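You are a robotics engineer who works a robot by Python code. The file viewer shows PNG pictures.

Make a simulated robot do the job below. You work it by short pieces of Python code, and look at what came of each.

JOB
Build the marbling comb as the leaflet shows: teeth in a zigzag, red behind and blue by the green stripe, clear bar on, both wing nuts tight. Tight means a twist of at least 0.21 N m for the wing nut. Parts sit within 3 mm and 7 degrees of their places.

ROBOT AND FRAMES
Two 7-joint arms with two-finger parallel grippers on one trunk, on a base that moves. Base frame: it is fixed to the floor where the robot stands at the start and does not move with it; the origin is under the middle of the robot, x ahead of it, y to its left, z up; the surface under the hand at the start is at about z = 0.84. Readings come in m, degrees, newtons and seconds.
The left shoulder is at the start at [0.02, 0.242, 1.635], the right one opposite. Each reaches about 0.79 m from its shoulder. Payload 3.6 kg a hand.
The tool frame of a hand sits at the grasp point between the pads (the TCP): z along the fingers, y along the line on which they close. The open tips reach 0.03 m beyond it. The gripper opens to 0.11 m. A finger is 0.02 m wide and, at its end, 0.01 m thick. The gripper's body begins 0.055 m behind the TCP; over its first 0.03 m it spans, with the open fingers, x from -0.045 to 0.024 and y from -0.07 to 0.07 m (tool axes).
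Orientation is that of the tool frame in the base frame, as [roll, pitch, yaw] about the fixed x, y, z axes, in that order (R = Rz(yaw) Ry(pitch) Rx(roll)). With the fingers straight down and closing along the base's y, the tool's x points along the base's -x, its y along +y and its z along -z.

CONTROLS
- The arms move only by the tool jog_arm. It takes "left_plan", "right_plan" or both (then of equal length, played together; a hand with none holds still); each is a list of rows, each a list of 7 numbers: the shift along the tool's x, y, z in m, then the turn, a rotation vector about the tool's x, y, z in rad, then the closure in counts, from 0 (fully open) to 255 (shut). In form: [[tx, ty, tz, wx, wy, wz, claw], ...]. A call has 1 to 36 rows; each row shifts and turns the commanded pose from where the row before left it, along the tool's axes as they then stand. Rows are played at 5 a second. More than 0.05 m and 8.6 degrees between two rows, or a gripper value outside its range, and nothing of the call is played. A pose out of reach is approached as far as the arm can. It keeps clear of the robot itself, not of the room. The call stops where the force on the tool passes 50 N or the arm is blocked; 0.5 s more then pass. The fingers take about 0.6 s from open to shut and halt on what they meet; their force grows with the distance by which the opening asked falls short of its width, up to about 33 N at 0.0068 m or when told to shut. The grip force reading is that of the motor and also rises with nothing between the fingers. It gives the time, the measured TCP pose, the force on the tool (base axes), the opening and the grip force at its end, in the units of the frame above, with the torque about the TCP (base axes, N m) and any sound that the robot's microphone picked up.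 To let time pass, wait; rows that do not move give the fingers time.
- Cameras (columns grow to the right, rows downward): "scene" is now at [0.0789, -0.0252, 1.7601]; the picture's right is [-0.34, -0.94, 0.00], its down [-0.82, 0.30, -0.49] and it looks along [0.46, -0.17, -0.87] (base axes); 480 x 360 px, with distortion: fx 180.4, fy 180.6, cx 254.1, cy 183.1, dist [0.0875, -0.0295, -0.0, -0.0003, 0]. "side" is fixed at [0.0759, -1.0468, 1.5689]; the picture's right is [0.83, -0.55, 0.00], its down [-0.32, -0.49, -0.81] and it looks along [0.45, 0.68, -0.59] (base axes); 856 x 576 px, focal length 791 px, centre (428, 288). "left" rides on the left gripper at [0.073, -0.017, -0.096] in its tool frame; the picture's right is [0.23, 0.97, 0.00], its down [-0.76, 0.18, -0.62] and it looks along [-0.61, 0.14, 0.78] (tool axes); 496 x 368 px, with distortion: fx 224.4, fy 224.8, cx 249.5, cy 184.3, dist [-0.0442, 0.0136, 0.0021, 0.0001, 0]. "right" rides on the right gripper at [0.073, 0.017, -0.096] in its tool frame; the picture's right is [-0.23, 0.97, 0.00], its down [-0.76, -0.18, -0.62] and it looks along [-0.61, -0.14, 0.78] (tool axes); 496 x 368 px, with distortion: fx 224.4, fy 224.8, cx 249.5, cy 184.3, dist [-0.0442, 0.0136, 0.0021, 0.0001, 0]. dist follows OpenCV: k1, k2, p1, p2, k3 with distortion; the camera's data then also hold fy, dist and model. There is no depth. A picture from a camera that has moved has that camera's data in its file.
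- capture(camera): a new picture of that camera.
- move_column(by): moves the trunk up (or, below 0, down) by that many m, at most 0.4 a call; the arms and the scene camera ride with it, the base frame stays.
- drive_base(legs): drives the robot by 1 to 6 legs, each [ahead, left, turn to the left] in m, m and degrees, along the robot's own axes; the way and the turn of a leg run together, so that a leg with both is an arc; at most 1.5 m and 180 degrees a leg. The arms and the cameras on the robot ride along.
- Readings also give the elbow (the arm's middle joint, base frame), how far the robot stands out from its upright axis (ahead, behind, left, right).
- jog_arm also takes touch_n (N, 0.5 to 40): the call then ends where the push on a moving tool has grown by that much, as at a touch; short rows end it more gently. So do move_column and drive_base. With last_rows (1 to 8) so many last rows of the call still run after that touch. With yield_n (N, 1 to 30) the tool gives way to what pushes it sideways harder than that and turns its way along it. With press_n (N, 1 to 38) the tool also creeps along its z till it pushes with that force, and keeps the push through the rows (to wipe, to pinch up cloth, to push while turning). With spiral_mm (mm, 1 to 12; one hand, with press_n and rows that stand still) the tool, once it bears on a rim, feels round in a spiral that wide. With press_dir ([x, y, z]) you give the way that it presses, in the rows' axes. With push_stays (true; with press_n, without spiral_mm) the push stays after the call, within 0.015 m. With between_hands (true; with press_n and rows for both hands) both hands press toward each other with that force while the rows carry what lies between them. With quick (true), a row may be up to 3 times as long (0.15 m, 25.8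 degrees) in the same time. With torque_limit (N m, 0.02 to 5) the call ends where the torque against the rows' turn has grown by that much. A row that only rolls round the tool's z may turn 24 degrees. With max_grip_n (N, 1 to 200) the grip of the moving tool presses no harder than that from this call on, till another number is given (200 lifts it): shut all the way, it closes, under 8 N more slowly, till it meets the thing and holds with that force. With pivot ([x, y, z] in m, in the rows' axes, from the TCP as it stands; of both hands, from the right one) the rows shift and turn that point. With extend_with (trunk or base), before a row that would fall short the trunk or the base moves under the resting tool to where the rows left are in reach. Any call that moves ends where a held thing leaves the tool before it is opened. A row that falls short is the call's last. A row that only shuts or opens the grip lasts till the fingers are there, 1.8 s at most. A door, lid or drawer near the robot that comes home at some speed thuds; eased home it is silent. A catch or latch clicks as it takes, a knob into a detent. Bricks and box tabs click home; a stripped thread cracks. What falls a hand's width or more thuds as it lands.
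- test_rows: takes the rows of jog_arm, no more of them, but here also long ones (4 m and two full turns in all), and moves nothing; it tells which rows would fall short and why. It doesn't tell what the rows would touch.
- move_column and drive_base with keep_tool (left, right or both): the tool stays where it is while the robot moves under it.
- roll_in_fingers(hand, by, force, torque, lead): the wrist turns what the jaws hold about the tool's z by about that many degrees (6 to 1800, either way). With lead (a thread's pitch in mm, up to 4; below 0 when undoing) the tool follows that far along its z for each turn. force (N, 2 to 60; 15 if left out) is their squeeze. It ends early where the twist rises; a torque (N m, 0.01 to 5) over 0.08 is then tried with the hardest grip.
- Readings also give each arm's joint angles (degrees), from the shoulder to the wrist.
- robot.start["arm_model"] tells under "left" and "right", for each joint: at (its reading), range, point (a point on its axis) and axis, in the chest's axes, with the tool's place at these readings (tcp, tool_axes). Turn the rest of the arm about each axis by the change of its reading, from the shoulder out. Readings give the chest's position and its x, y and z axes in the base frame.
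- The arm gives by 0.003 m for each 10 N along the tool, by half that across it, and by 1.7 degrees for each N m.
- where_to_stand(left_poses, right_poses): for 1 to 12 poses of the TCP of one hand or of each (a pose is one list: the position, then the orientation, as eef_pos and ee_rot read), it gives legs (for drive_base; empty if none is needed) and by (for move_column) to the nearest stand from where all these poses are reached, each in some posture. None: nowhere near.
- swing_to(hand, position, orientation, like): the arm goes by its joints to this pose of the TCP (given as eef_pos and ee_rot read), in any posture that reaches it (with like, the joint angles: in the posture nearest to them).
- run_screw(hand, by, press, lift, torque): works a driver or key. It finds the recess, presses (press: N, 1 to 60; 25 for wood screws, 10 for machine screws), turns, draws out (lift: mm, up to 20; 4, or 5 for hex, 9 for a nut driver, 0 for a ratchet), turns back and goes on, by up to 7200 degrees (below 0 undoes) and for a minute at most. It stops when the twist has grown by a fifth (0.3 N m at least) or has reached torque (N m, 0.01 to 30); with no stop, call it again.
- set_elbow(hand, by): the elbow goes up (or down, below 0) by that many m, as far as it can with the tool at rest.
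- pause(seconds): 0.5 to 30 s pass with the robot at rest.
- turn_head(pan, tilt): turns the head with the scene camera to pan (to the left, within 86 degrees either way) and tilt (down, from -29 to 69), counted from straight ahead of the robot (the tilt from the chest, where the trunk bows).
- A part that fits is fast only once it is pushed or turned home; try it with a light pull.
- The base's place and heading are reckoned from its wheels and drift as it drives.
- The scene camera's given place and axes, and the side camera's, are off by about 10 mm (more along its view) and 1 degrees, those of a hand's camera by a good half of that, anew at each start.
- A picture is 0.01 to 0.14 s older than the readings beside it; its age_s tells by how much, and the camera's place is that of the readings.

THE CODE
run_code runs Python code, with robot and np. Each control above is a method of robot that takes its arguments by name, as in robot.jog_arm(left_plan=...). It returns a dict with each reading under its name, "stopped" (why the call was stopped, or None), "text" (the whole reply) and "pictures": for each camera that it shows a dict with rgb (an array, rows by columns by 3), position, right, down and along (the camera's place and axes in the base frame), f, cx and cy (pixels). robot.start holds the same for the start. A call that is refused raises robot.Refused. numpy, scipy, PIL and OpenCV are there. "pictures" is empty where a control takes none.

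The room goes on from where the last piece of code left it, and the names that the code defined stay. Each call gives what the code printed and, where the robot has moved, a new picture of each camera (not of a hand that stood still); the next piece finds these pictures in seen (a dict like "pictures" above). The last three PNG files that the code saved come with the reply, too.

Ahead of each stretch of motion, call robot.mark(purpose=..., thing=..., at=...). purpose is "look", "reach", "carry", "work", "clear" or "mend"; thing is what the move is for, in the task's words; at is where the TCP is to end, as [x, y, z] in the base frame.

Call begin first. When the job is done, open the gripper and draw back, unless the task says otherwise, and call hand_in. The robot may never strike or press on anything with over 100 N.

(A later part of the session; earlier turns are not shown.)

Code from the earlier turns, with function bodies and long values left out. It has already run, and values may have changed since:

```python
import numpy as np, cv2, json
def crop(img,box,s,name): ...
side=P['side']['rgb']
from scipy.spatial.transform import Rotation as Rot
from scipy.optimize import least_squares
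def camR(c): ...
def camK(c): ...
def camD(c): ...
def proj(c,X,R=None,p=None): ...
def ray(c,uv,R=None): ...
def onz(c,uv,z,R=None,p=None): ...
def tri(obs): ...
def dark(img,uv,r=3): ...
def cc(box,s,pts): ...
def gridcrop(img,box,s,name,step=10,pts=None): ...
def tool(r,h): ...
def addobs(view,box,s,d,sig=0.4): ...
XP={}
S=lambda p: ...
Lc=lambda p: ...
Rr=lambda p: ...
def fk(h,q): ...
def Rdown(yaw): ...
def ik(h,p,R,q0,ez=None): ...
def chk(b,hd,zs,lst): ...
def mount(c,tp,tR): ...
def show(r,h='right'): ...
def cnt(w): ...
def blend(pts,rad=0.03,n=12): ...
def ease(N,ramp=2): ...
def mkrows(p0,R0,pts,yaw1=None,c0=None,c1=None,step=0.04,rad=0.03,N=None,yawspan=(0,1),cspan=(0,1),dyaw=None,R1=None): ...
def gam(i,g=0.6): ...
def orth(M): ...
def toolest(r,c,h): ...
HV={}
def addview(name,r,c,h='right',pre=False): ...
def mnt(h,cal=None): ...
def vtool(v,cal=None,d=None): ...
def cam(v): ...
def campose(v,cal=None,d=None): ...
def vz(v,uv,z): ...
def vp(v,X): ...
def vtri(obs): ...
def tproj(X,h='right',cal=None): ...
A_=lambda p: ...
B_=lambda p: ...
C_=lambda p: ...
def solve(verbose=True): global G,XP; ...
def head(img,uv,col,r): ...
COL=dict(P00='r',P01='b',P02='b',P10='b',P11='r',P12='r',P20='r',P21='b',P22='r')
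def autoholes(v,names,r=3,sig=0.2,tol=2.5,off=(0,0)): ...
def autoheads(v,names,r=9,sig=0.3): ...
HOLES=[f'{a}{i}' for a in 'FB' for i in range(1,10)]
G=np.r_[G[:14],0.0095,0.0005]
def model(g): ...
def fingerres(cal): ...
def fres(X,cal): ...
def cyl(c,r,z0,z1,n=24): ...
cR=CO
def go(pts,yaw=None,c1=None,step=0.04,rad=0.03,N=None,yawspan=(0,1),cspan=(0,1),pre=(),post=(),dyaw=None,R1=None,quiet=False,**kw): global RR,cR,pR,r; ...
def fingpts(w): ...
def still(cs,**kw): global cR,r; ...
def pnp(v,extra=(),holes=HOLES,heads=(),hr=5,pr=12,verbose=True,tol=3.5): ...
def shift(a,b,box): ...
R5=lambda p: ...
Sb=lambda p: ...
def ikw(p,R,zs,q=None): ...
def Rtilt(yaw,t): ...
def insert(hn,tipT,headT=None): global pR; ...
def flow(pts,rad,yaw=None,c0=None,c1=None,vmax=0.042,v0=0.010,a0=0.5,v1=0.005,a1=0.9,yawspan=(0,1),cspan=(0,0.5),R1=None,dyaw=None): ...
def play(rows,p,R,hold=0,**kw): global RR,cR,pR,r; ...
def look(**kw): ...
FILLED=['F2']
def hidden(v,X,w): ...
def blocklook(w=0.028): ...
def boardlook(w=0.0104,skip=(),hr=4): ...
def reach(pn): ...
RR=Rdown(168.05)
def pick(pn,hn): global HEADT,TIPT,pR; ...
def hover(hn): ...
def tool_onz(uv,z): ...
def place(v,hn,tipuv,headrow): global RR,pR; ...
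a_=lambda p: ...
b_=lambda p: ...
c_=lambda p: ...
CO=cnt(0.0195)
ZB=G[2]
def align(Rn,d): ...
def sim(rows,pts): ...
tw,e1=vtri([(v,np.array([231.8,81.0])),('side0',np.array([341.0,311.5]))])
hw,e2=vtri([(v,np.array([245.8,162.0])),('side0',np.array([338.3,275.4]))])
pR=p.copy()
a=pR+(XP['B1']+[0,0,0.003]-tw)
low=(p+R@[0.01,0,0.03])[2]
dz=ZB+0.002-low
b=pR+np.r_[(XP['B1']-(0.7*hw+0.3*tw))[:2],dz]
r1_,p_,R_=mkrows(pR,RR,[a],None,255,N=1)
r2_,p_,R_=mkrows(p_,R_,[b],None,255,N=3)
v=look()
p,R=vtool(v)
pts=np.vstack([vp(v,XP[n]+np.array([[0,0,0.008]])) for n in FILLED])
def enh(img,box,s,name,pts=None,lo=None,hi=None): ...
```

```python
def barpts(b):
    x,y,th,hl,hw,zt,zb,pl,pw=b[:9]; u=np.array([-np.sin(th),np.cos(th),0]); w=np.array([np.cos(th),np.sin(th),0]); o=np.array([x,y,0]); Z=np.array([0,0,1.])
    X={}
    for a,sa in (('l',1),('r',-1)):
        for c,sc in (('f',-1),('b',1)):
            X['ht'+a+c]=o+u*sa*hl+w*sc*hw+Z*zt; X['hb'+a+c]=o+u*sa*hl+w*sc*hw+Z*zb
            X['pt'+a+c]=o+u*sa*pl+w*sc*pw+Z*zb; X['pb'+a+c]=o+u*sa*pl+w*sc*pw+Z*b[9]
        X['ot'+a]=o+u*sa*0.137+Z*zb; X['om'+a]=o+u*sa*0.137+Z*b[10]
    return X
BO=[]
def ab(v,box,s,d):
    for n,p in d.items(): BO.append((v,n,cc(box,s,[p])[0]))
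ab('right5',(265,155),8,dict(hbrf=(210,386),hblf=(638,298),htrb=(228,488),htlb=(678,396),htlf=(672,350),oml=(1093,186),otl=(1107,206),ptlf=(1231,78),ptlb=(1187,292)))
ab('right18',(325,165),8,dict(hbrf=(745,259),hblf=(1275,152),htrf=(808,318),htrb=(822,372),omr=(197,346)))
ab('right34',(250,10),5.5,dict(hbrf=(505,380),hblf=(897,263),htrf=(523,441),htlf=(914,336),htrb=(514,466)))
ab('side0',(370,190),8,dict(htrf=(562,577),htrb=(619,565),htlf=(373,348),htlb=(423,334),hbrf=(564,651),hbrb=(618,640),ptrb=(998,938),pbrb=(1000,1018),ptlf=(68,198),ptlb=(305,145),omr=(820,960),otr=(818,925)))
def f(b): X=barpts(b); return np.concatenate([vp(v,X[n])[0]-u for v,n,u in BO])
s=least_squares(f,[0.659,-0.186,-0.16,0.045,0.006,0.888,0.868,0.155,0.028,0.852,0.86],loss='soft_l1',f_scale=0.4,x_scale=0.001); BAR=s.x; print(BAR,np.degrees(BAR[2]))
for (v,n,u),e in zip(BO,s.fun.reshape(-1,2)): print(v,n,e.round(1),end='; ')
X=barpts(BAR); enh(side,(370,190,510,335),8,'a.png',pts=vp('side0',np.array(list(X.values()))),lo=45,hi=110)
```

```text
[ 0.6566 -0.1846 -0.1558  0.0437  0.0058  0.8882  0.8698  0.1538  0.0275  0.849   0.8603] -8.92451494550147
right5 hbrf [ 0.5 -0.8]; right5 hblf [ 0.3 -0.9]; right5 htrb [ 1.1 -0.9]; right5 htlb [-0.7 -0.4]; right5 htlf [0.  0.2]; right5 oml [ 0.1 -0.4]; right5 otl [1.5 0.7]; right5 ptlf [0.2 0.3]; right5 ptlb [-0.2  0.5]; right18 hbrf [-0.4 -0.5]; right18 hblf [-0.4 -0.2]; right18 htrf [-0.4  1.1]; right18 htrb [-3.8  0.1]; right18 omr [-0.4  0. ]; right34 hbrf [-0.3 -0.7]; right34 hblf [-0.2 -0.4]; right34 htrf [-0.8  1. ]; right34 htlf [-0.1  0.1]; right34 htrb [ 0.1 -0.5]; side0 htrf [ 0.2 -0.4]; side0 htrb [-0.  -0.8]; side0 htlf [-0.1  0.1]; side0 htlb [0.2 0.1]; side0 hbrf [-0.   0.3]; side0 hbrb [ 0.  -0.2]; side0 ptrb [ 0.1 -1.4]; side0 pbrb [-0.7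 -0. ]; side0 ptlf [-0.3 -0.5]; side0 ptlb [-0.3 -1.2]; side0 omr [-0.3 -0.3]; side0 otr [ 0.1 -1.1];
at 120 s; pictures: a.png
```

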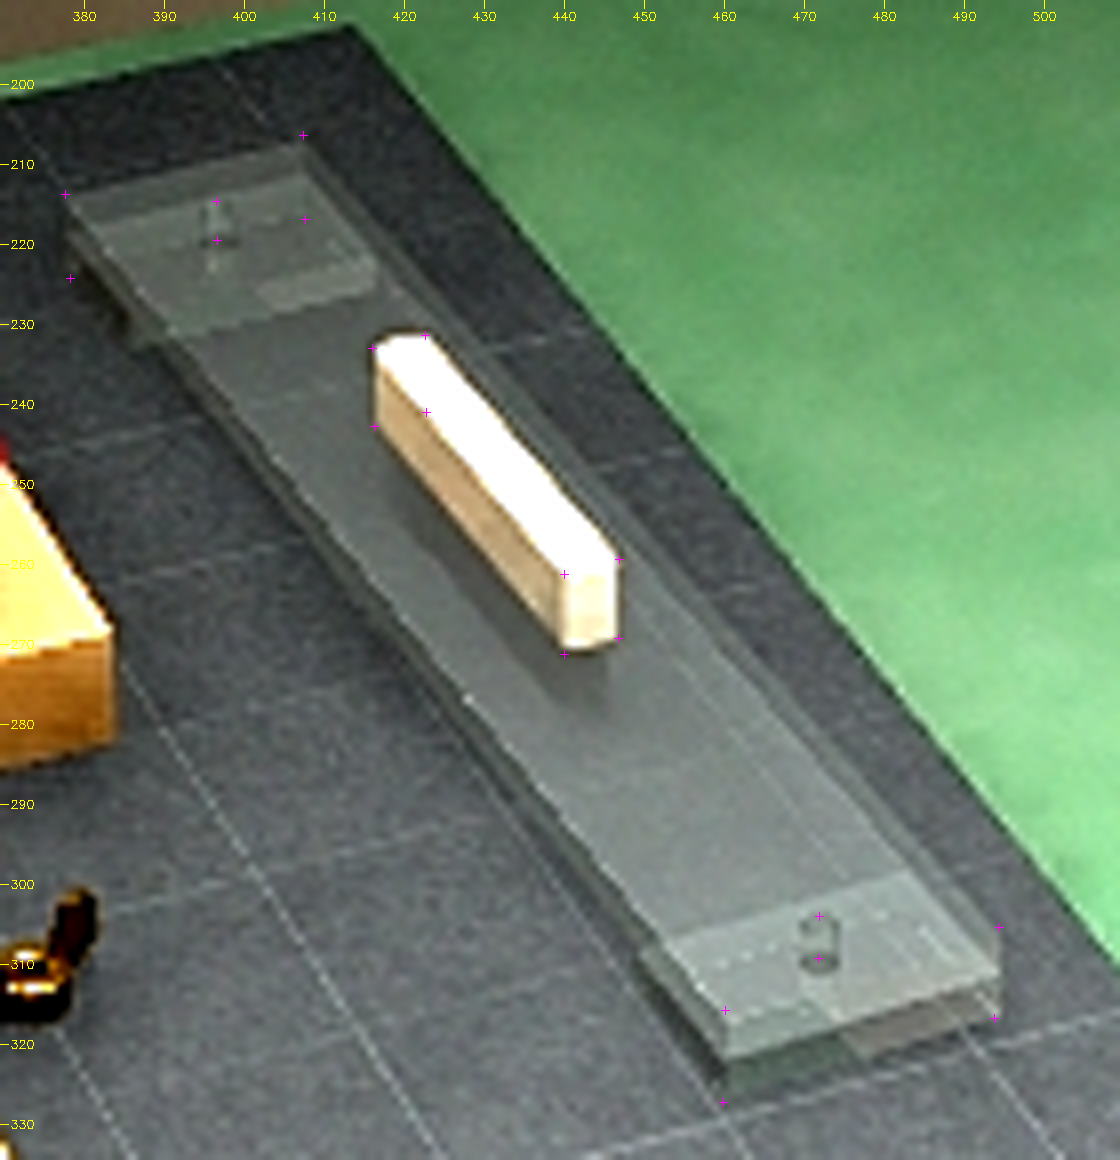

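```python
pR=0.5*(pR+p)
YB=180+np.degrees(BAR[2])+90; RB=Rdown(YB); pB=np.array([BAR[0],BAR[1],0.8695+0.004+0.03])
hov=pB+[0,0,0.09]; CB=cnt(0.034)
rows,p_,R_=flow([pR+[0,0,0.075],hov+[0,0,0.025],hov],[0.04,0.03],R1=RB,c0=cR,c1=CB,v0=0.012,a0=0.8,vmax=0.03,yawspan=(0.1,0.92),cspan=(0.3,0.7))
S_=sim(rows,[np.array(x) for x in ([0.01,0.02,0.03],[0.01,-0.02,0.03],[0.095,0.02,-0.09],[0.024,0.07,-0.055],[0.024,-0.07,-0.055])])
print(len(rows)); print(S_[:,:,2].round(3).T)
print(robot.test_rows(right_plan=rows)['text'])
```

```text
18
[[0.934 0.961 0.981 0.987 0.986 0.985 0.984 0.984 0.984 0.983 0.984 0.984 0.985 0.986 0.987 0.985 0.971 0.964]
 [0.934 0.962 0.984 0.992 0.992 0.992 0.992 0.992 0.992 0.991 0.991 0.991 0.99  0.99  0.989 0.985 0.971 0.964]
 [0.946 0.976 1.003 1.016 1.024 1.032 1.04  1.048 1.057 1.065 1.074 1.082 1.09  1.097 1.103 1.105 1.091 1.084]
 [0.977 1.005 1.027 1.034 1.035 1.036 1.038 1.041 1.044 1.047 1.051 1.055 1.06  1.064 1.069 1.07  1.056 1.048]
 [0.978 1.008 1.036 1.049 1.055 1.061 1.065 1.069 1.073 1.075 1.077 1.078 1.078 1.077 1.076 1.07  1.056 1.048]]
every row is in reach
at 120 s; pictures: scene, side
```

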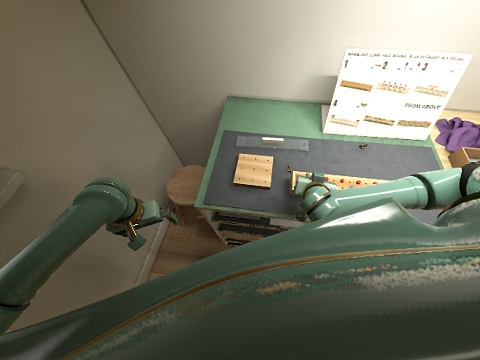

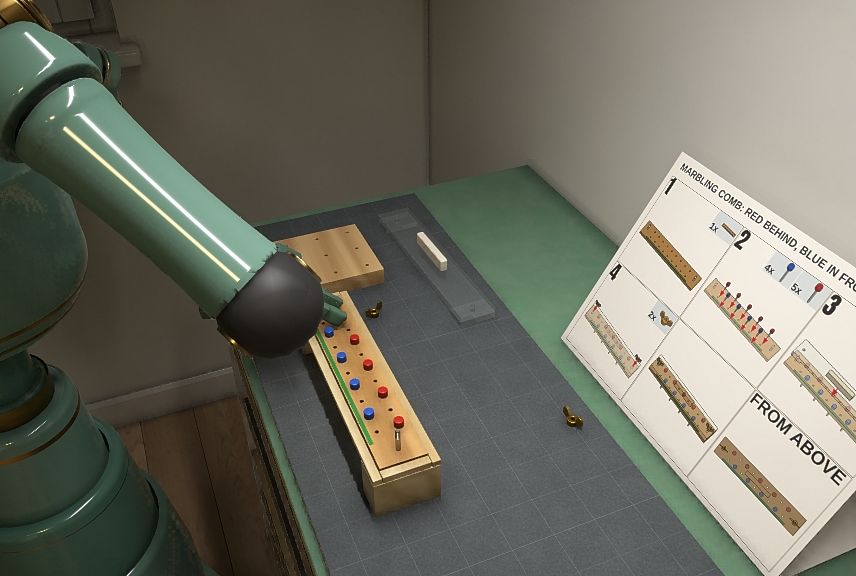

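```python
robot.mark(purpose='reach',thing='clear bar',at=(pB+[0,0,0.03]).tolist())
play(rows,p_,R_)
VB0=look()
r=robot.move_column(by=-0.06); show(r); show(r,'left'); pR=pR+[0,0,-0.06]
```

```text
t 124.2 stop None | pos [0.6578, -0.184, 0.9945] rot [-179.7, 0.0, -98.7] F [0.3, -0.1, 0.3] M [-0.01, 0.01, -0.01] open 0.0336 grip 0.1 
   q [69.4, 27.5, -74.6, 54.5, 100.6, -97.8, -10.8] elbow [0.4212, -0.3482, 1.2351] chest [0.0512, -0.0738, 1.3448]
   cmd [ 0.6566 -0.1846  0.9935] 18 rows
t 125.5 stop None | pos [0.6563, -0.1854, 0.9362] rot [-179.7, 0.0, -98.9] F [0.1, 0.9, -0.5] M [-0.02, -0.01, -0.02] open 0.0336 grip 0.1 
   q [62.6, 27.2, -57.8, 59.9, 92.3, -107.9, -6.8] elbow [0.419, -0.3508, 1.147] chest [0.0616, -0.0709, 1.2856]
t 125.5 stop None | pos [0.3059, 0.2226, 0.8691] rot [179.9, 0.0, -165.0] F [-0.6, -0.2, 0.1] M [-0.01, -0.01, 0.0] open 0.1101 grip 0.0 
   q [35.8, 48.2, -64.1, 115.5, 81.4, -104.4, 92.6] elbow [0.0886, 0.4104, 1.0973] chest [0.0616, -0.0709, 1.2856]
at 125 s; pictures: scene, right, left, side
```

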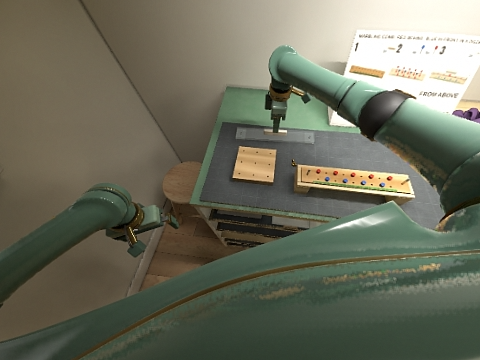

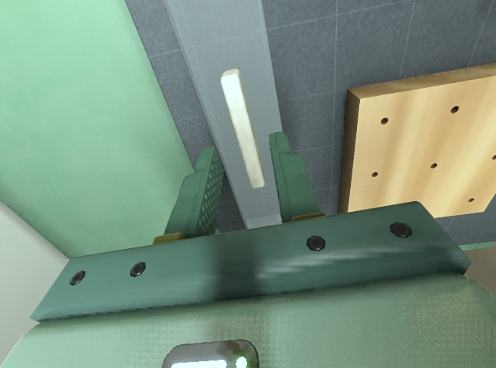

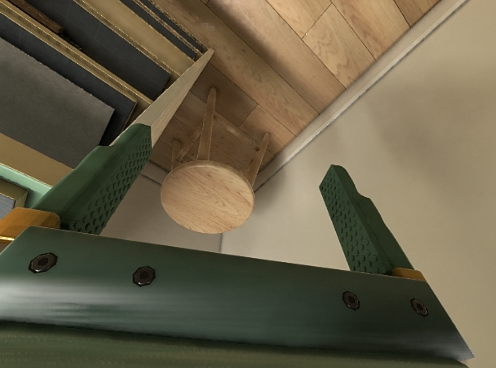

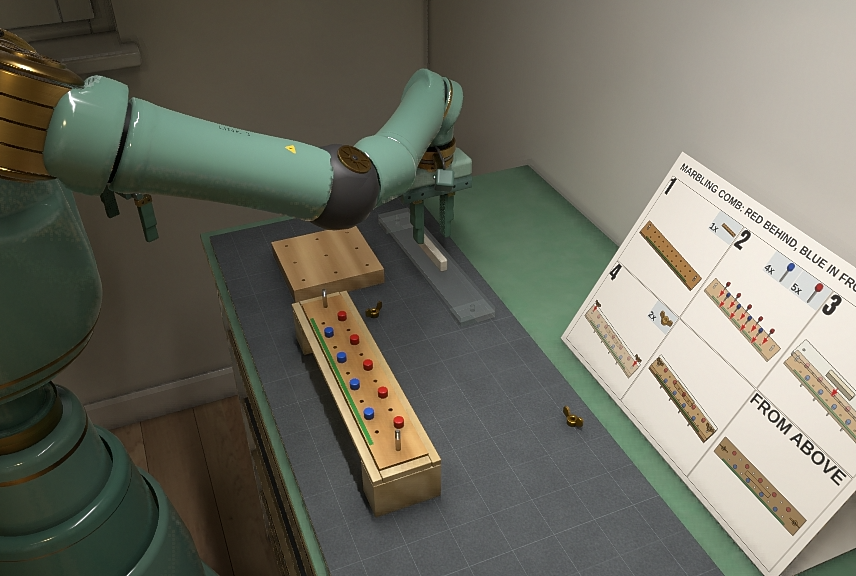

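```python
VB1=look(); HB=['H'+n[1:] for n in COL]
for vv in (VB0,VB1):
    ob,e=pnp(vv,holes=HB+['F1','B2'],hr=5,tol=4); print([n for n,_ in ob]); print(vtool(vv)[0],Rot.from_matrix(vtool(vv)[1]).as_euler('xyz',degrees=True))
X=barpts(BAR)
gridcrop(gam(cam(VB1)['rgb'],1.0),(160,0,300,235),5.5,'a.png',pts=vp(VB1,np.array(list(X.values()))))
gridcrop(gam(cam(VB0)['rgb'],1.0),(170,0,300,235),5.5,'b.png',pts=vp(VB0,np.array(list(X.values()))))
```

```text
right36 n 9 rms 0.06 d [ 0.28  0.76  0.38  0.03  0.03 -0.01]
['H00', 'H01', 'H02', 'H10', 'H11', 'H12', 'H20', 'H21', 'H22']
[ 0.6572 -0.1835  0.9939] [-179.7895    0.0218  -98.6836]
right37 n 5 rms 0.05 d [0.17 0.42 0.81 0.02 0.01 0.01]
['H02', 'H10', 'H11', 'H20', 'H21']
[ 0.6568 -0.1842  0.9349] [-179.7275   -0.013   -98.8345]
at 125 s; pictures: a.png, b.png
```

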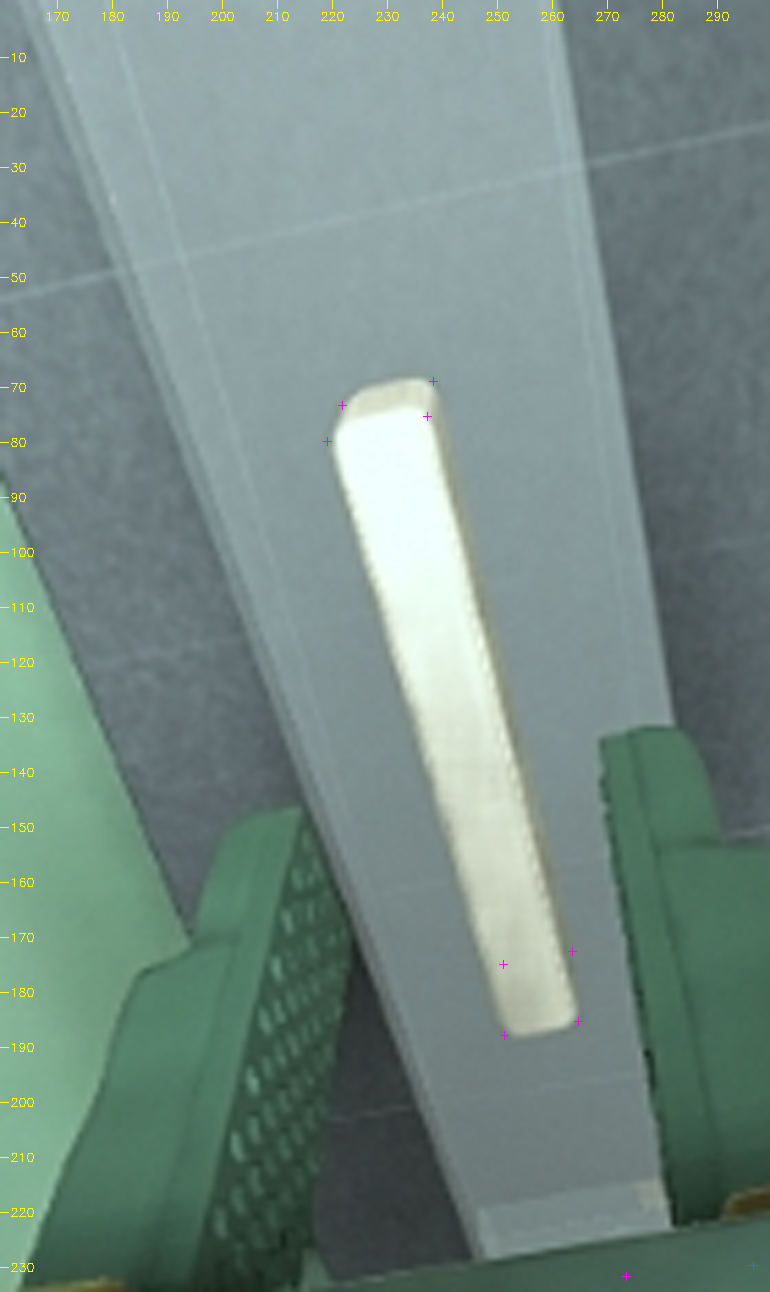

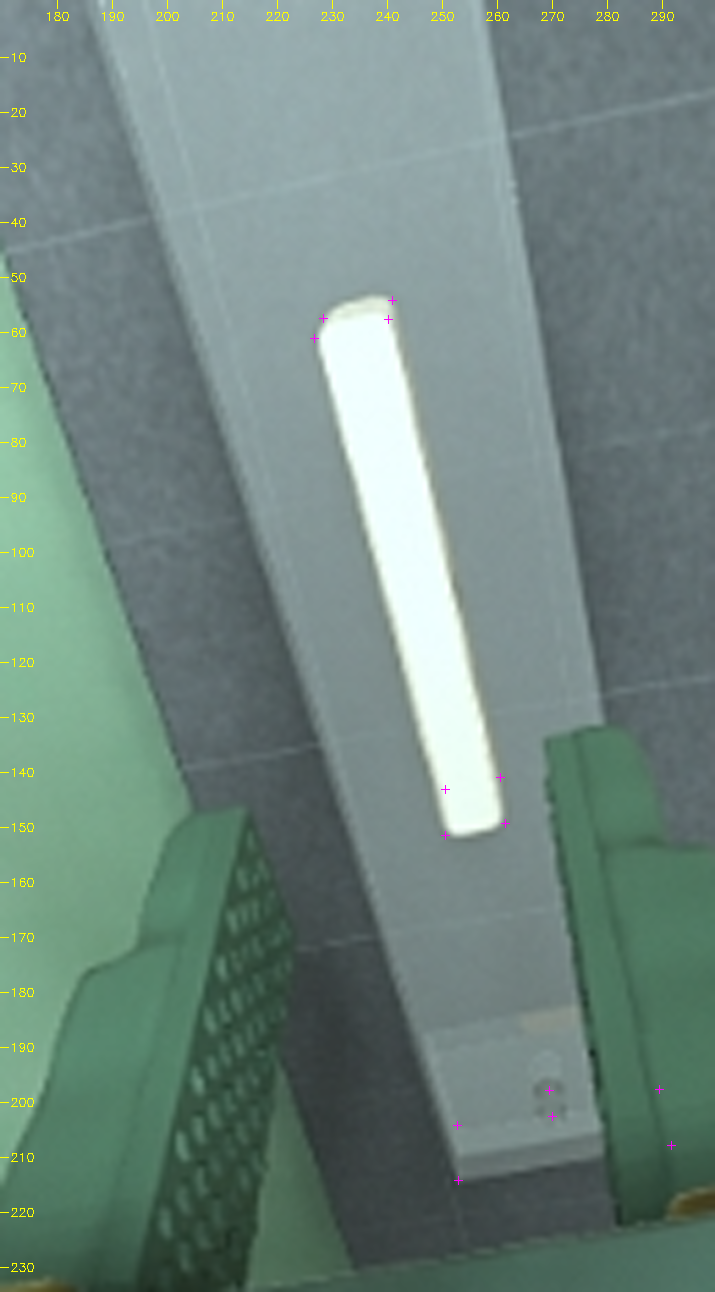

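```python
pR=vtool(VB1)[0].copy()
robot.mark(purpose='reach',thing='clear bar',at=pB.tolist())
play(*mkrows(pR,RR,[pB],None,cR,N=3),hold=1)
VB2=look(); ob,e=pnp(VB2,holes=HB,hr=6,tol=4); p,R=vtool(VB2); print(p,pB,Rot.from_matrix(R).as_euler('xyz',degrees=True))
assert np.abs(p-pB).max()<0.002
pR=p.copy()
still([255],max_grip_n=30)
VB3=look(); pnp(VB3,holes=HB,hr=6,tol=4)
```

```text
t 126.8 stop None | pos [0.657, -0.1846, 0.9039] rot [-179.7, 0.0, -98.8] F [-0.2, 0.4, 1.0] M [-0.01, 0.01, 0.03] open 0.0336 grip 0.0 
   q [60.6, 25.1, -58.0, 54.9, 88.1, -102.1, -11.7] elbow [0.4158, -0.3438, 1.1341] chest [0.0621, -0.0708, 1.2855]
   cmd [ 0.6566 -0.1846  0.9035] 4 rows
right38 n 2 rms 0.05 d [ 0.49  0.09 -0.71 -0.02 -0.03 -0.03]
[ 0.6572 -0.1847  0.9025] [ 0.6566 -0.1846  0.9035] [-179.6927   -0.0253  -98.8273]
t 127.3 stop None | pos [0.6564, -0.1842, 0.904] rot [-179.8, 0.0, -98.8] F [-1.6, -0.5, 0.2] M [-0.03, -0.02, 0.02] open 0.0114 grip 32.6 
   q [60.7, 25.0, -58.0, 54.8, 88.1, -102.2, -11.7] elbow [0.4158, -0.3438, 1.1341] chest [0.0619, -0.0709, 1.2856]
right39 n 3 rms 0.18 d [ 0.49 -0.11  0.12 -0.01 -0.01 -0.08]
at 127 s; pictures: scene, right, side
```

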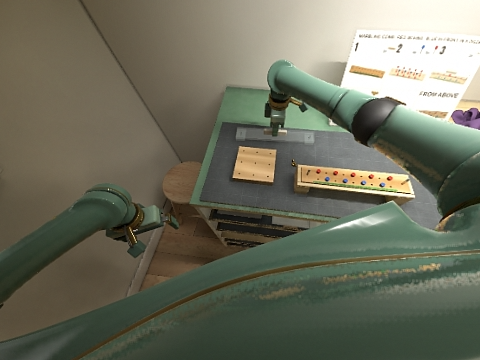

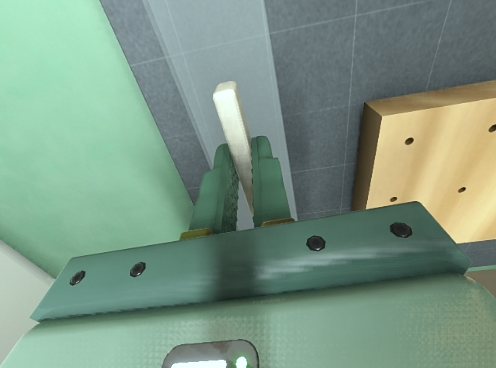

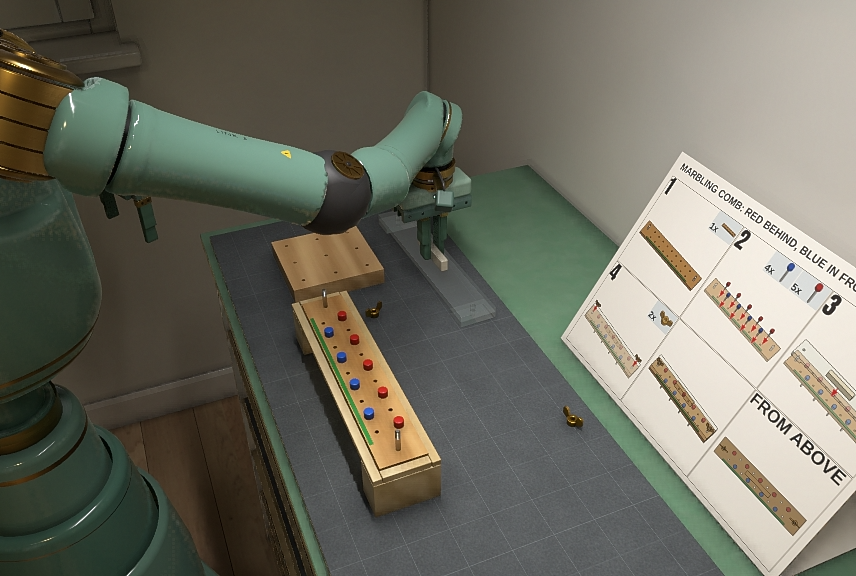

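```python
pBg,RBg=vtool(VB3); pR=0.5*(pR+pBg)
YS=180+np.degrees(G[3])+90
hovS=np.array([G[0],G[1],1.0])
rows,p_,R_=flow([np.r_[pR[:2],1.018],np.r_[hovS[:2],1.018],hovS],[0.05,0.018],yaw=YS,vmax=0.032,v0=0.008,a0=0.4,v1=0.004,a1=0.5,yawspan=(0.2,0.9))
print(robot.test_rows(right_plan=rows)['text'])
robot.mark(purpose='carry',thing='clear bar',at=hovS.tolist())
play(rows,p_,R_,hold=1)
```

```text
every row is in reach
t 131.4 stop None | pos [0.4069, -0.3922, 0.9998] rot [-179.6, 0.2, -101.3] F [0.0, -0.1, -1.6] M [0.03, -0.01, 0.04] open 0.0114 grip 32.9 
   q [39.0, 95.3, -58.5, 132.9, 100.0, -82.4, 1.4] elbow [0.2333, -0.5962, 1.2992] chest [0.0621, -0.0711, 1.2855]
   cmd [ 0.4079 -0.3911  1.    ] 19 rows
at 131 s; pictures: scene, right, side
```

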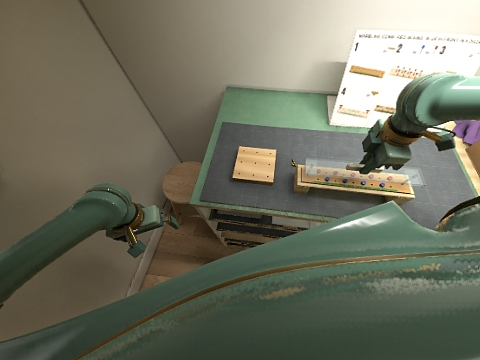

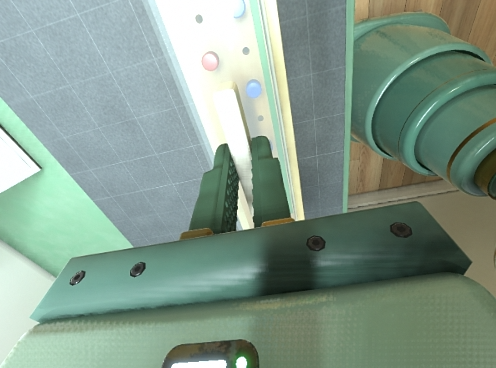

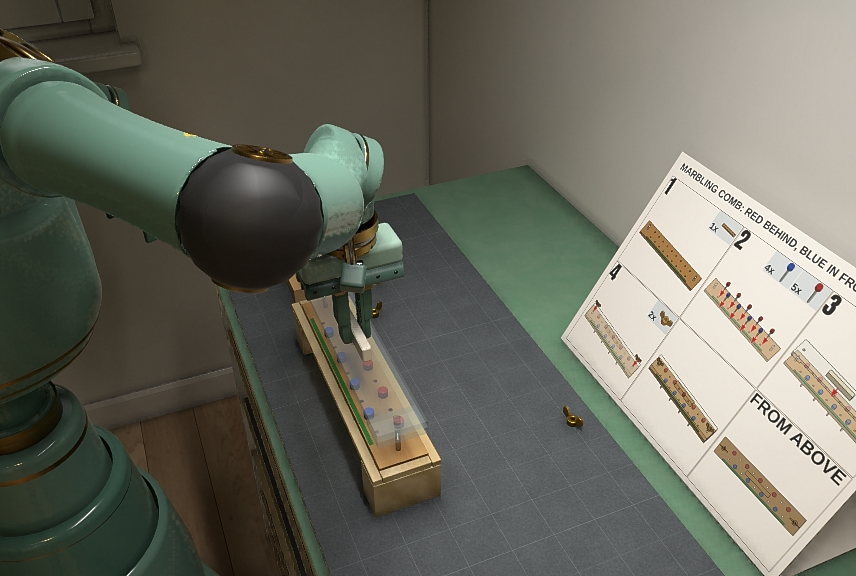

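```python
VB4=look()
def edgeu(img,row,u0,w=5,sign=1):
    g=cv2.GaussianBlur(img.astype(np.float32).mean(2),(1,5),0)[row]; x0=int(round(u0)); d=sign*(g[x0-w+1:x0+w+2]-g[x0-w-1:x0+w])
    k=np.argmax(d); k=min(max(k,1),len(d)-2); den=d[k-1]-2*d[k]+d[k+1]; return x0-w+k+(0.5*(d[k-1]-d[k+1])/den if den<0 else 0),d[k]
def platefit(v,rowsL,rowsR,ztop,pw=0.0275):
    # silhouette edges in world: returns offset lines
    R,p=campose(v); img=cam(v)['rgb']; out={}
    X=barpts(BAR)
    for side_,rows_,sg in (('b',rowsL,1),('f',rowsR,-1)):
        line=vp(v,np.linspace(X['ptr'+side_]*0.75+X['ptl'+side_]*0.25,X['ptl'+side_],60)); pts=[]
        for y in rows_:
            u,s=edgeu(img,y,np.interp(y,line[:,1],line[:,0]),3,sg); pts.append((u,y))
        W=vz(v,pts,ztop); w=np.array([np.cos(BAR[2]),np.sin(BAR[2]),0]); u_=np.array([-w[1],w[0],0]); o=np.r_[BAR[:2],0]
        a,b=(W-o)@u_,(W-o)@w; k=np.polyfit(a,b,1); out[side_]=(np.degrees(k[0]).round(3),(k[1]*1e3).round(2),(np.std(b-np.polyval(k,a))*1e3).round(2))
    return out
print(platefit(VB0,range(4,185,3),range(4,125,3),0.869)); print(platefit(VB1,range(4,140,3),range(4,125,3),0.869)); print(platefit(VB2,range(4,140,3),range(4,130,3),0.869)); print(platefit(VB3,range(4,165,3),range(4,200,3),0.869))
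gridcrop(gam(cam(VB4)['rgb'],2.0),(140,0,310,235),5.5,'a.png',pts=vp(VB4,np.array([XP[h] for h in HOLES])))
gridcrop(gam(cam(VB3)['rgb'],1.0),(140,0,310,235),5.5,'b.png')
gridcrop(gam(seen['side']['rgb'],1.0),(365,390,440,465),14,'c.png')
```

```text
{'b': (np.float64(-0.304), np.float64(27.42), np.float64(2.31)), 'f': (np.float64(0.066), np.float64(-27.8), np.float64(0.06))}
{'b': (np.float64(0.766), np.float64(27.85), np.float64(0.58)), 'f': (np.float64(0.114), np.float64(-27.79), np.float64(0.04))}
{'b': (np.float64(2.247), np.float64(29.56), np.float64(1.07)), 'f': (np.float64(0.107), np.float64(-27.45), np.float64(0.03))}
{'b': (np.float64(1.654), np.float64(29.48), np.float64(1.18)), 'f': (np.float64(0.121), np.float64(-26.75), np.float64(0.04))}
at 131 s; pictures: a.png, b.png, c.png
```

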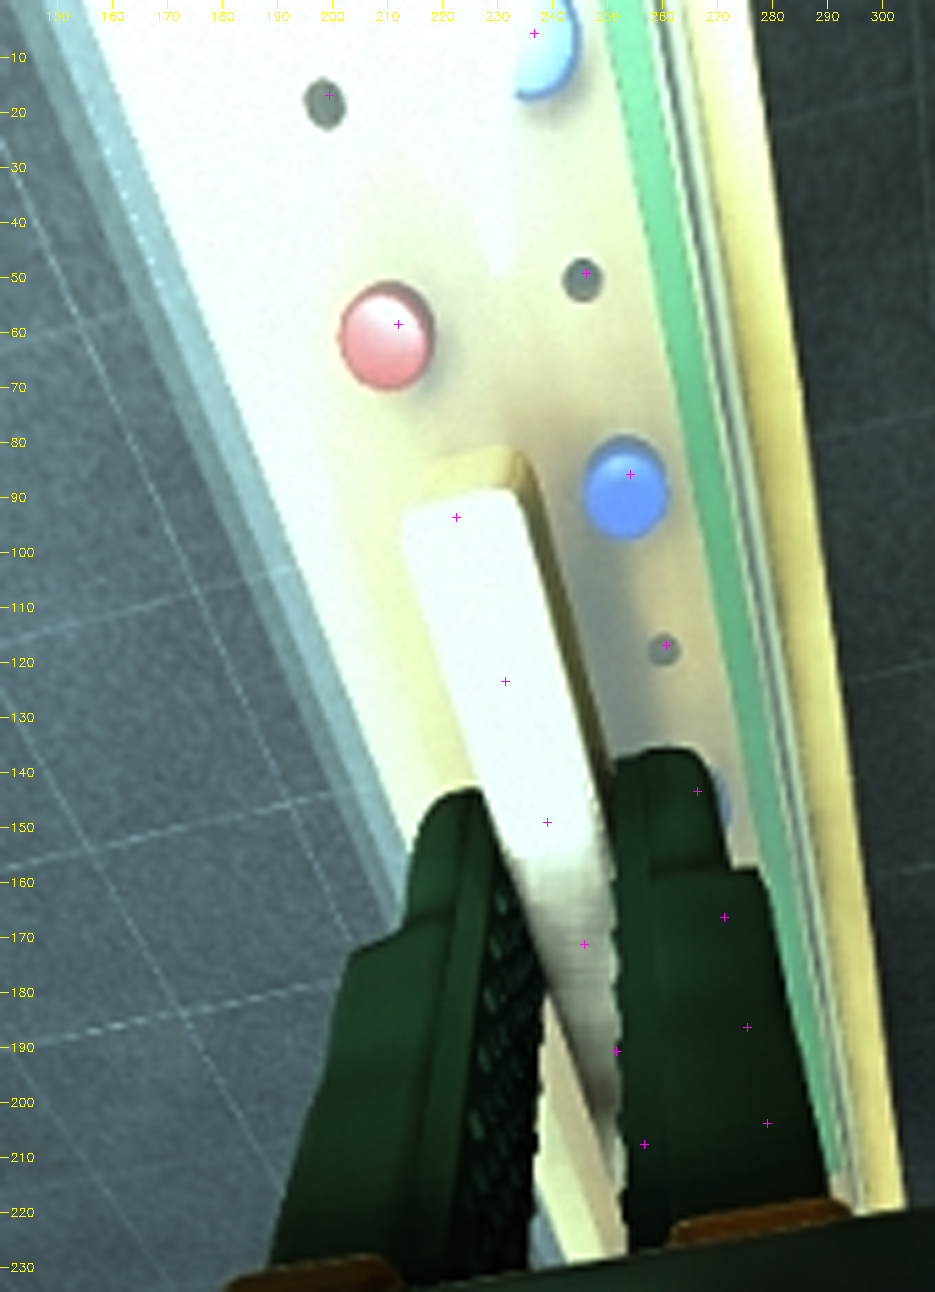

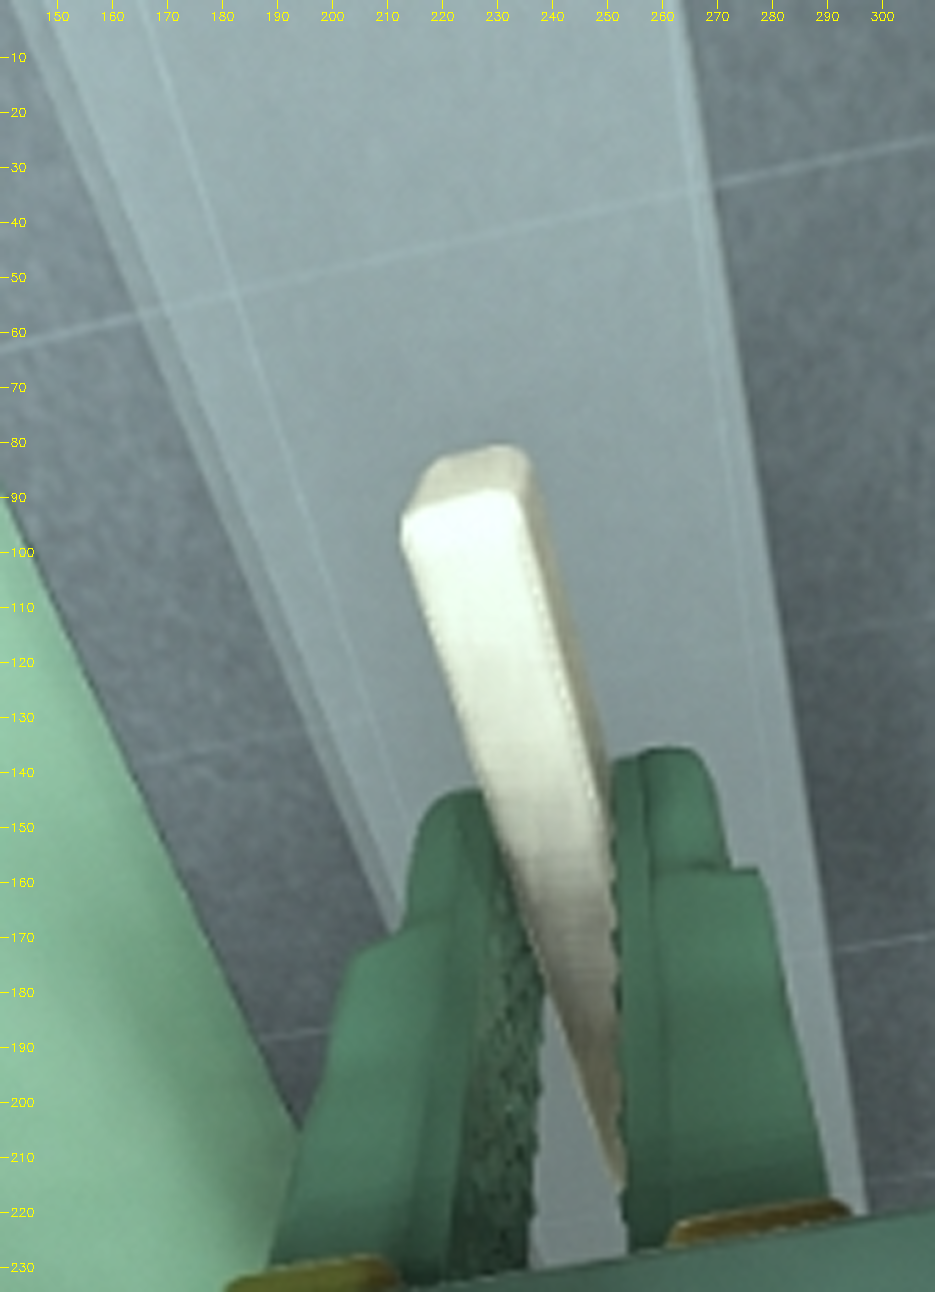

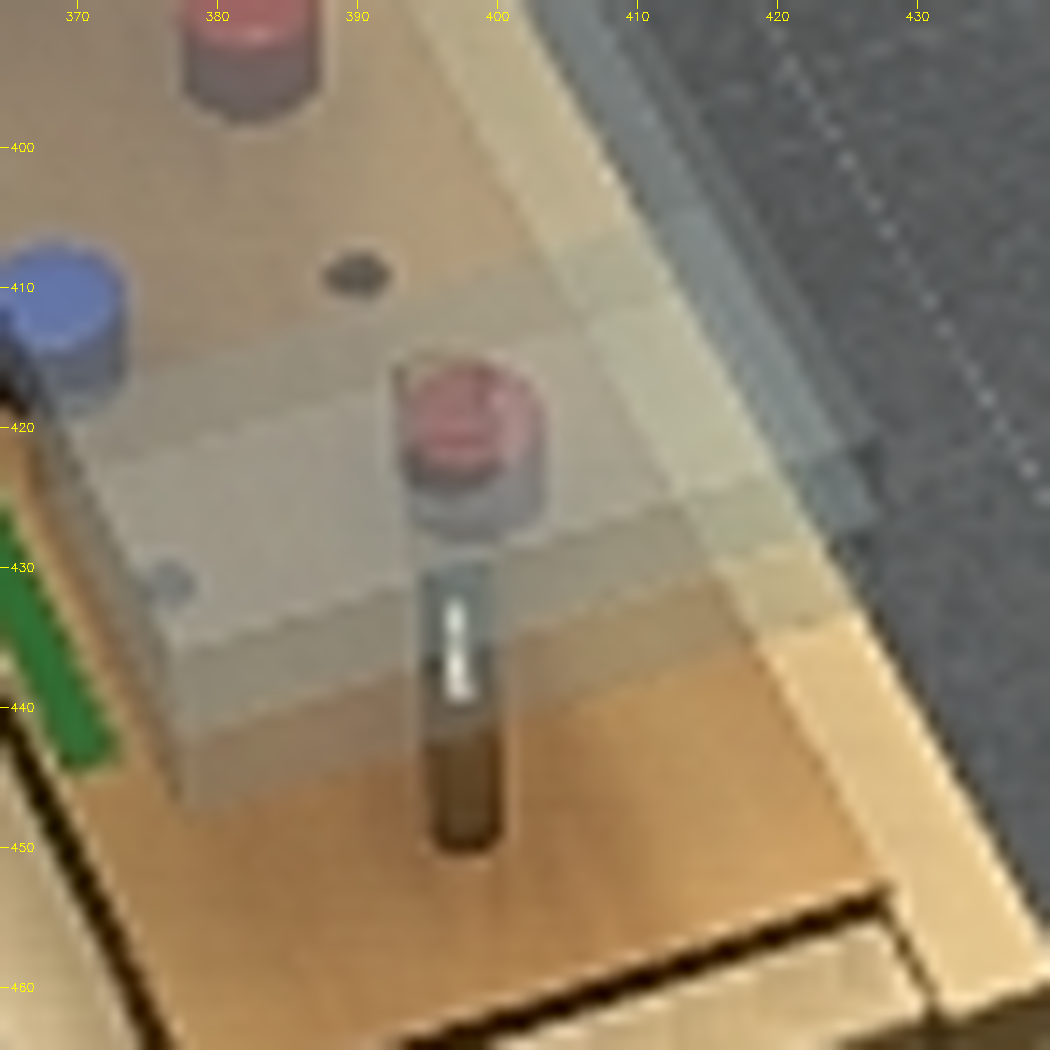

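```python
ZT=vtool(VB3)[0][2]-0.869
def edgepts(img,p0,p1,sg,w=2):
    return [(edgeu(img,y,np.interp(y,[p0[1],p1[1]],[p0[0],p1[0]]),w,sg)[0],y) for y in range(int(p0[1]),int(p1[1]),3)]
def toolline(pts,z):
    W=np.array([tool_onz(u,z) for u in pts]); k=np.polyfit(W[:,0],W[:,1],1); e=W[:,1]-np.polyval(k,W[:,0]); m=np.abs(e)<2.5*np.median(np.abs(e))*1.5+1e-5
    k=np.polyfit(W[m,0],W[m,1],1); return np.degrees(k[0]).round(3),(k[1]*1e3).round(2),(e[m].std()*1e3).round(3)
for vv in (VB3,VB4):
    img=cam(vv)['rgb']
    print(vv,'back top',toolline(edgepts(img,(143.5,4),(210.5,166),1),ZT),'back bottom',toolline(edgepts(img,(151.5,4),(212,156),1),ZT+0.008),'front top',toolline(edgepts(img,(264.5,4),(296,215),-1),ZT) if vv==VB3 else '')
    print('handle left',toolline(edgepts(img,(213.3,100),(226,140),1),ZT-0.018) if vv==VB3 else '')
img=cam(VB4)['rgb']
ex=[(n,dark(img,u,rr)) for n,u,rr in (('B8',(198.7,18.3),7),('F7',(245.4,50.3),6),('F5',(260.2,117.7),5))]
ob,e=pnp(VB4,extra=ex,holes=[]); print(e)
p,R=vtool(VB4); print(p,Rot.from_matrix(R).as_euler('xyz',degrees=True),YS-360)
# handle ends in tool frame, from the pre-grip views
pg,Rg=vtool(VB3)
for vv,near,far in ((VB0,(234.3,54.2),(256.0,151.2)),(VB1,(230.2,69.2),(258.0,187.4))):
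    a=vz(vv,near,0.871)[0]; b=vz(vv,far,0.887)[0]; print(vv,Rg.T@(a-pg),Rg.T@(b-pg))
print('near end in grip',tool_onz((225.5,81.6),ZT-0.002))
oh=vz(VB0,cc((170,0),5.5,[(549,1090)])[0],0.861)[0]; print('far hole in tool',Rg.T@(oh-pg))
oh=vz('side0',S((820,960)),0.861)[0]; print('near hole in tool',Rg.T@(oh-pg))
```

```text
right39 back top (np.float64(0.283), np.float64(-27.77), np.float64(0.075)) back bottom (np.float64(-0.166), np.float64(-26.35), np.float64(0.167)) front top (np.float64(0.195), np.float64(27.71), np.float64(0.037))
handle left (np.float64(-0.02), np.float64(-5.85), np.float64(0.041))
right40 back top (np.float64(0.171), np.float64(-27.72), np.float64(0.137)) back bottom (np.float64(-0.981), np.float64(-25.34), np.float64(0.542)) front top 
handle left 
right40 n 3 rms 1.31 d [-0.79 -0.52 -0.46 -0.01  0.01  0.  ]
[[-0.0122 -0.0528]
 [-0.0006  0.2155]
 [ 3.1647 -0.4635]]
[ 0.4069 -0.3918  0.9993] [-179.6011    0.0901 -101.3179] -101.43919923707779
right36 [0.0451 0.0013 0.032 ] [-0.0453  0.0006  0.0159]
right37 [0.045  0.0016 0.032 ] [-0.0455  0.0005  0.0159]
near end in grip [0.0453 0.0004 0.032 ]
far hole in tool [-0.1363  0.0007  0.0419]
near hole in tool [0.1386 0.0015 0.0421]
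at 131 s; pictures: none, as the robot has not moved
```

```python
def stripe(img,p0,p1,sg):
    f=img.astype(np.float32); k=np.repeat((f[...,1]-f[...,0])[...,None],3,2); return edgepts(k,p0,p1,sg,3)
def blob(img,uv,rr):
    g=img.astype(float).mean(2); x0,y0=int(round(uv[0])),int(round(uv[1])); yy,xx=np.mgrid[y0-rr:y0+rr+1,x0-rr:x0+rr+1]; w=g[y0-rr:y0+rr+1,x0-rr:x0+rr+1]
    def f(q): d=np.hypot((xx-q[0])/q[2],(yy-q[1])/q[3]); m=1/(1+np.exp(np.clip((d-1)*q[2]/0.4,-30,30))); return ((q[4]+q[5]*(xx-x0)+q[6]*(yy-y0))*(1-m)+q[7]*m-w).ravel()
    return least_squares(f,[*uv,rr*0.55,rr*0.55,w.max(),0,0,w.min()],loss='soft_l1',f_scale=4).x[:2]
def barlook(v,init):
    img=cam(v)['rgb']; ex=[(n,blob(img,u,rr)) for n,u,rr in init]
    X=np.array([XP[n] for n,_ in ex]); U=np.array([u for _,u in ex]); w=HV[v]
    nV=np.array([np.cos(G[3]),np.sin(G[3]),0]); tV=np.array([-nV[1],nV[0],0]); o=G[:3]
    line=vp(v,np.array([o-nV*SOFF+tV*s for s in np.linspace(-0.1,0.1,80)])); 
    f_=img.astype(np.float32); k=np.repeat((f_[...,1]-f_[...,0])[...,None],3,2)
    sp=np.array([(edgeu(k,y,np.interp(y,line[:,1],line[:,0]),3,1)[0],y) for y in range(8,150,4)])
    def f(d):
        R,p=campose(v,None,d[:6]); W=onz(cam(v),sp,G[2],R,p)
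        return np.r_[((proj(cam(v),X,R,p)-U)/0.1).ravel(),((W-o)@nV+d[6])/0.00015,d[:6]/[.001,.001,.0007,.0015,.0015,.002]]
    s=least_squares(f,np.r_[w['d'],SOFF],loss='soft_l1',f_scale=1.5,x_scale=0.001); w['d']=s.x[:6]
    print('res',(s.fun[:2*len(ex)]*0.1).round(2),'stripe',s.x[6].round(5),(s.fun[2*len(ex):-6].std()*0.15).round(3))
    p,R=vtool(v); print('tool',p,Rot.from_matrix(R).as_euler('xyz',degrees=True))
    for nm,hT_,st in (('right',HOLR,'S2b'),('left',HOLL,'S1b')):
        h=p+R@hT_; d=h-XP[st]; print(nm,'hole-stud n,t mm',round(d@nV*1e3,2),round(d@tV*1e3,2),'above stud top',round((d[2]-0.0287)*1e3,1))
    return p,R
zb_=ZT+0.017; k_=np.tan(np.radians(0.2))
HOLR=np.array([0.1368,0.1368*k_,zb_]); HOLL=np.array([-0.1372,-0.1372*k_,zb_])
nV=np.array([np.cos(G[3]),np.sin(G[3]),0]); tV=np.array([-nV[1],nV[0],0])
SOFF=-((vz(VB4,[(254.5,40),(262.5,85),(270,125)],G[2])-G[:3])@nV).mean(); print(SOFF)
p,R=barlook(VB4,(('B8',(198.7,18.3),7),('F7',(245.4,50.3),6),('F5',(260.2,117.7),5)))
def barside(p,R,name):
    pts=[cyl(p+R@(HOLR-[0,0,z]),0.0036,0,0,8)[:8] for z in (0.0085,0.017)]+[cyl(XP['S2b'],0.003,0.0287,0,8)]+[np.array([p+R@np.array([0.154-0.0002,sy*0.0277+0.0005,zb_-z]) for sy in (1,-1) for z in (0,0.0085,0.017)])]
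    gridcrop(gam(robot.capture(camera='side')['pictures']['side']['rgb'],1.0),(365,395,440,470),14,name,pts=vp('side0',np.vstack(pts)))
barside(p,R,'a.png')
```

```text
0.020331074514814865
res [ 0.03 -0.09 -0.01  0.12 -0.03 -0.02] stripe 0.0221 0.429
tool [ 0.4069 -0.3918  0.9995] [-179.6062    0.0966 -101.3121]
right hole-stud n,t mm -0.62 -0.65 above stud top 5.2
left hole-stud n,t mm -0.27 -0.7 above stud top 5.7
at 131 s; pictures: a.png
```

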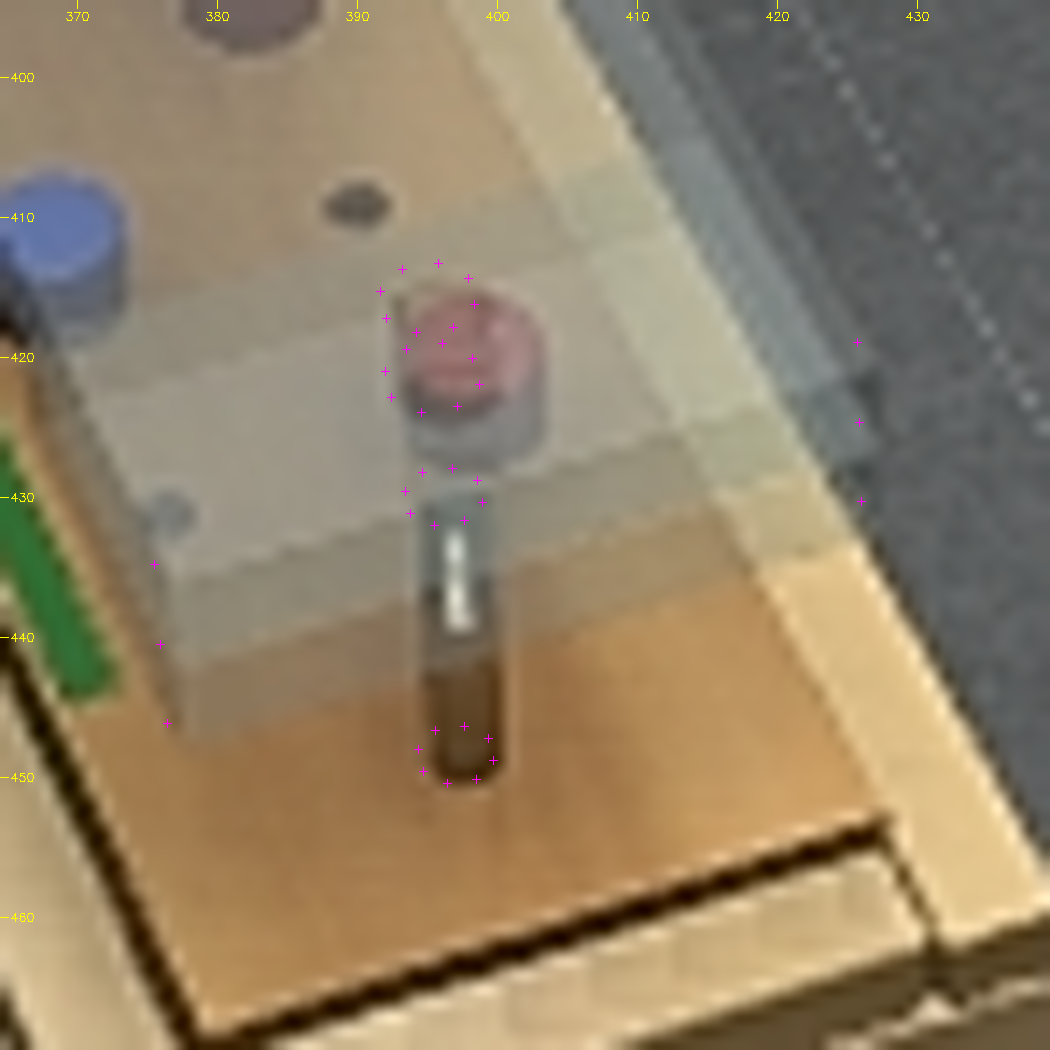

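```python
SOFF=0.0221
p,R=barlook(VB4,(('B8',(198.7,18.3),7),('F7',(245.4,50.3),6),('F5',(260.2,117.7),5)))
pR=p.copy(); mid=p+R@(HOLR+HOLL)/2; d=(XP['S1b']+XP['S2b'])/2-mid; d[2]=0; print(d)
robot.mark(purpose='work',thing='clear bar',at=(pR+d+[0,0,-0.0345]).tolist())
rows=[[*(RR.T@(d+[0,0,-0.003])),0,0,0,255]]+[[*(RR.T@[0,0,-0.0022]),0,0,0,255]]*4
play(rows,pR+d+[0,0,-0.0118],RR,touch_n=2)
```

```text
res [ 0.01 -0.06 -0.02  0.1   0.01 -0.04] stripe 0.02205 0.062
tool [ 0.407  -0.3918  0.9995] [-179.6039    0.0882 -101.357 ]
right hole-stud n,t mm -0.69 -0.64 above stud top 5.3
left hole-stud n,t mm -0.13 -0.7 above stud top 5.7
[0.0005 0.0006 0.    ]
t 132.8 stop None | pos [0.4084, -0.3918, 0.9881] rot [-179.6, 0.2, -101.3] F [-0.5, 0.2, -2.9] M [-0.01, 0.0, 0.02] open 0.0114 grip 33.0 
   q [37.9, 94.0, -59.5, 132.0, 97.5, -81.2, 1.6] elbow [0.2346, -0.5974, 1.2898] chest [0.062, -0.0711, 1.2855]
   cmd [ 0.4075 -0.3913  0.9877] 5 rows
at 133 s; pictures: scene, right, side
```

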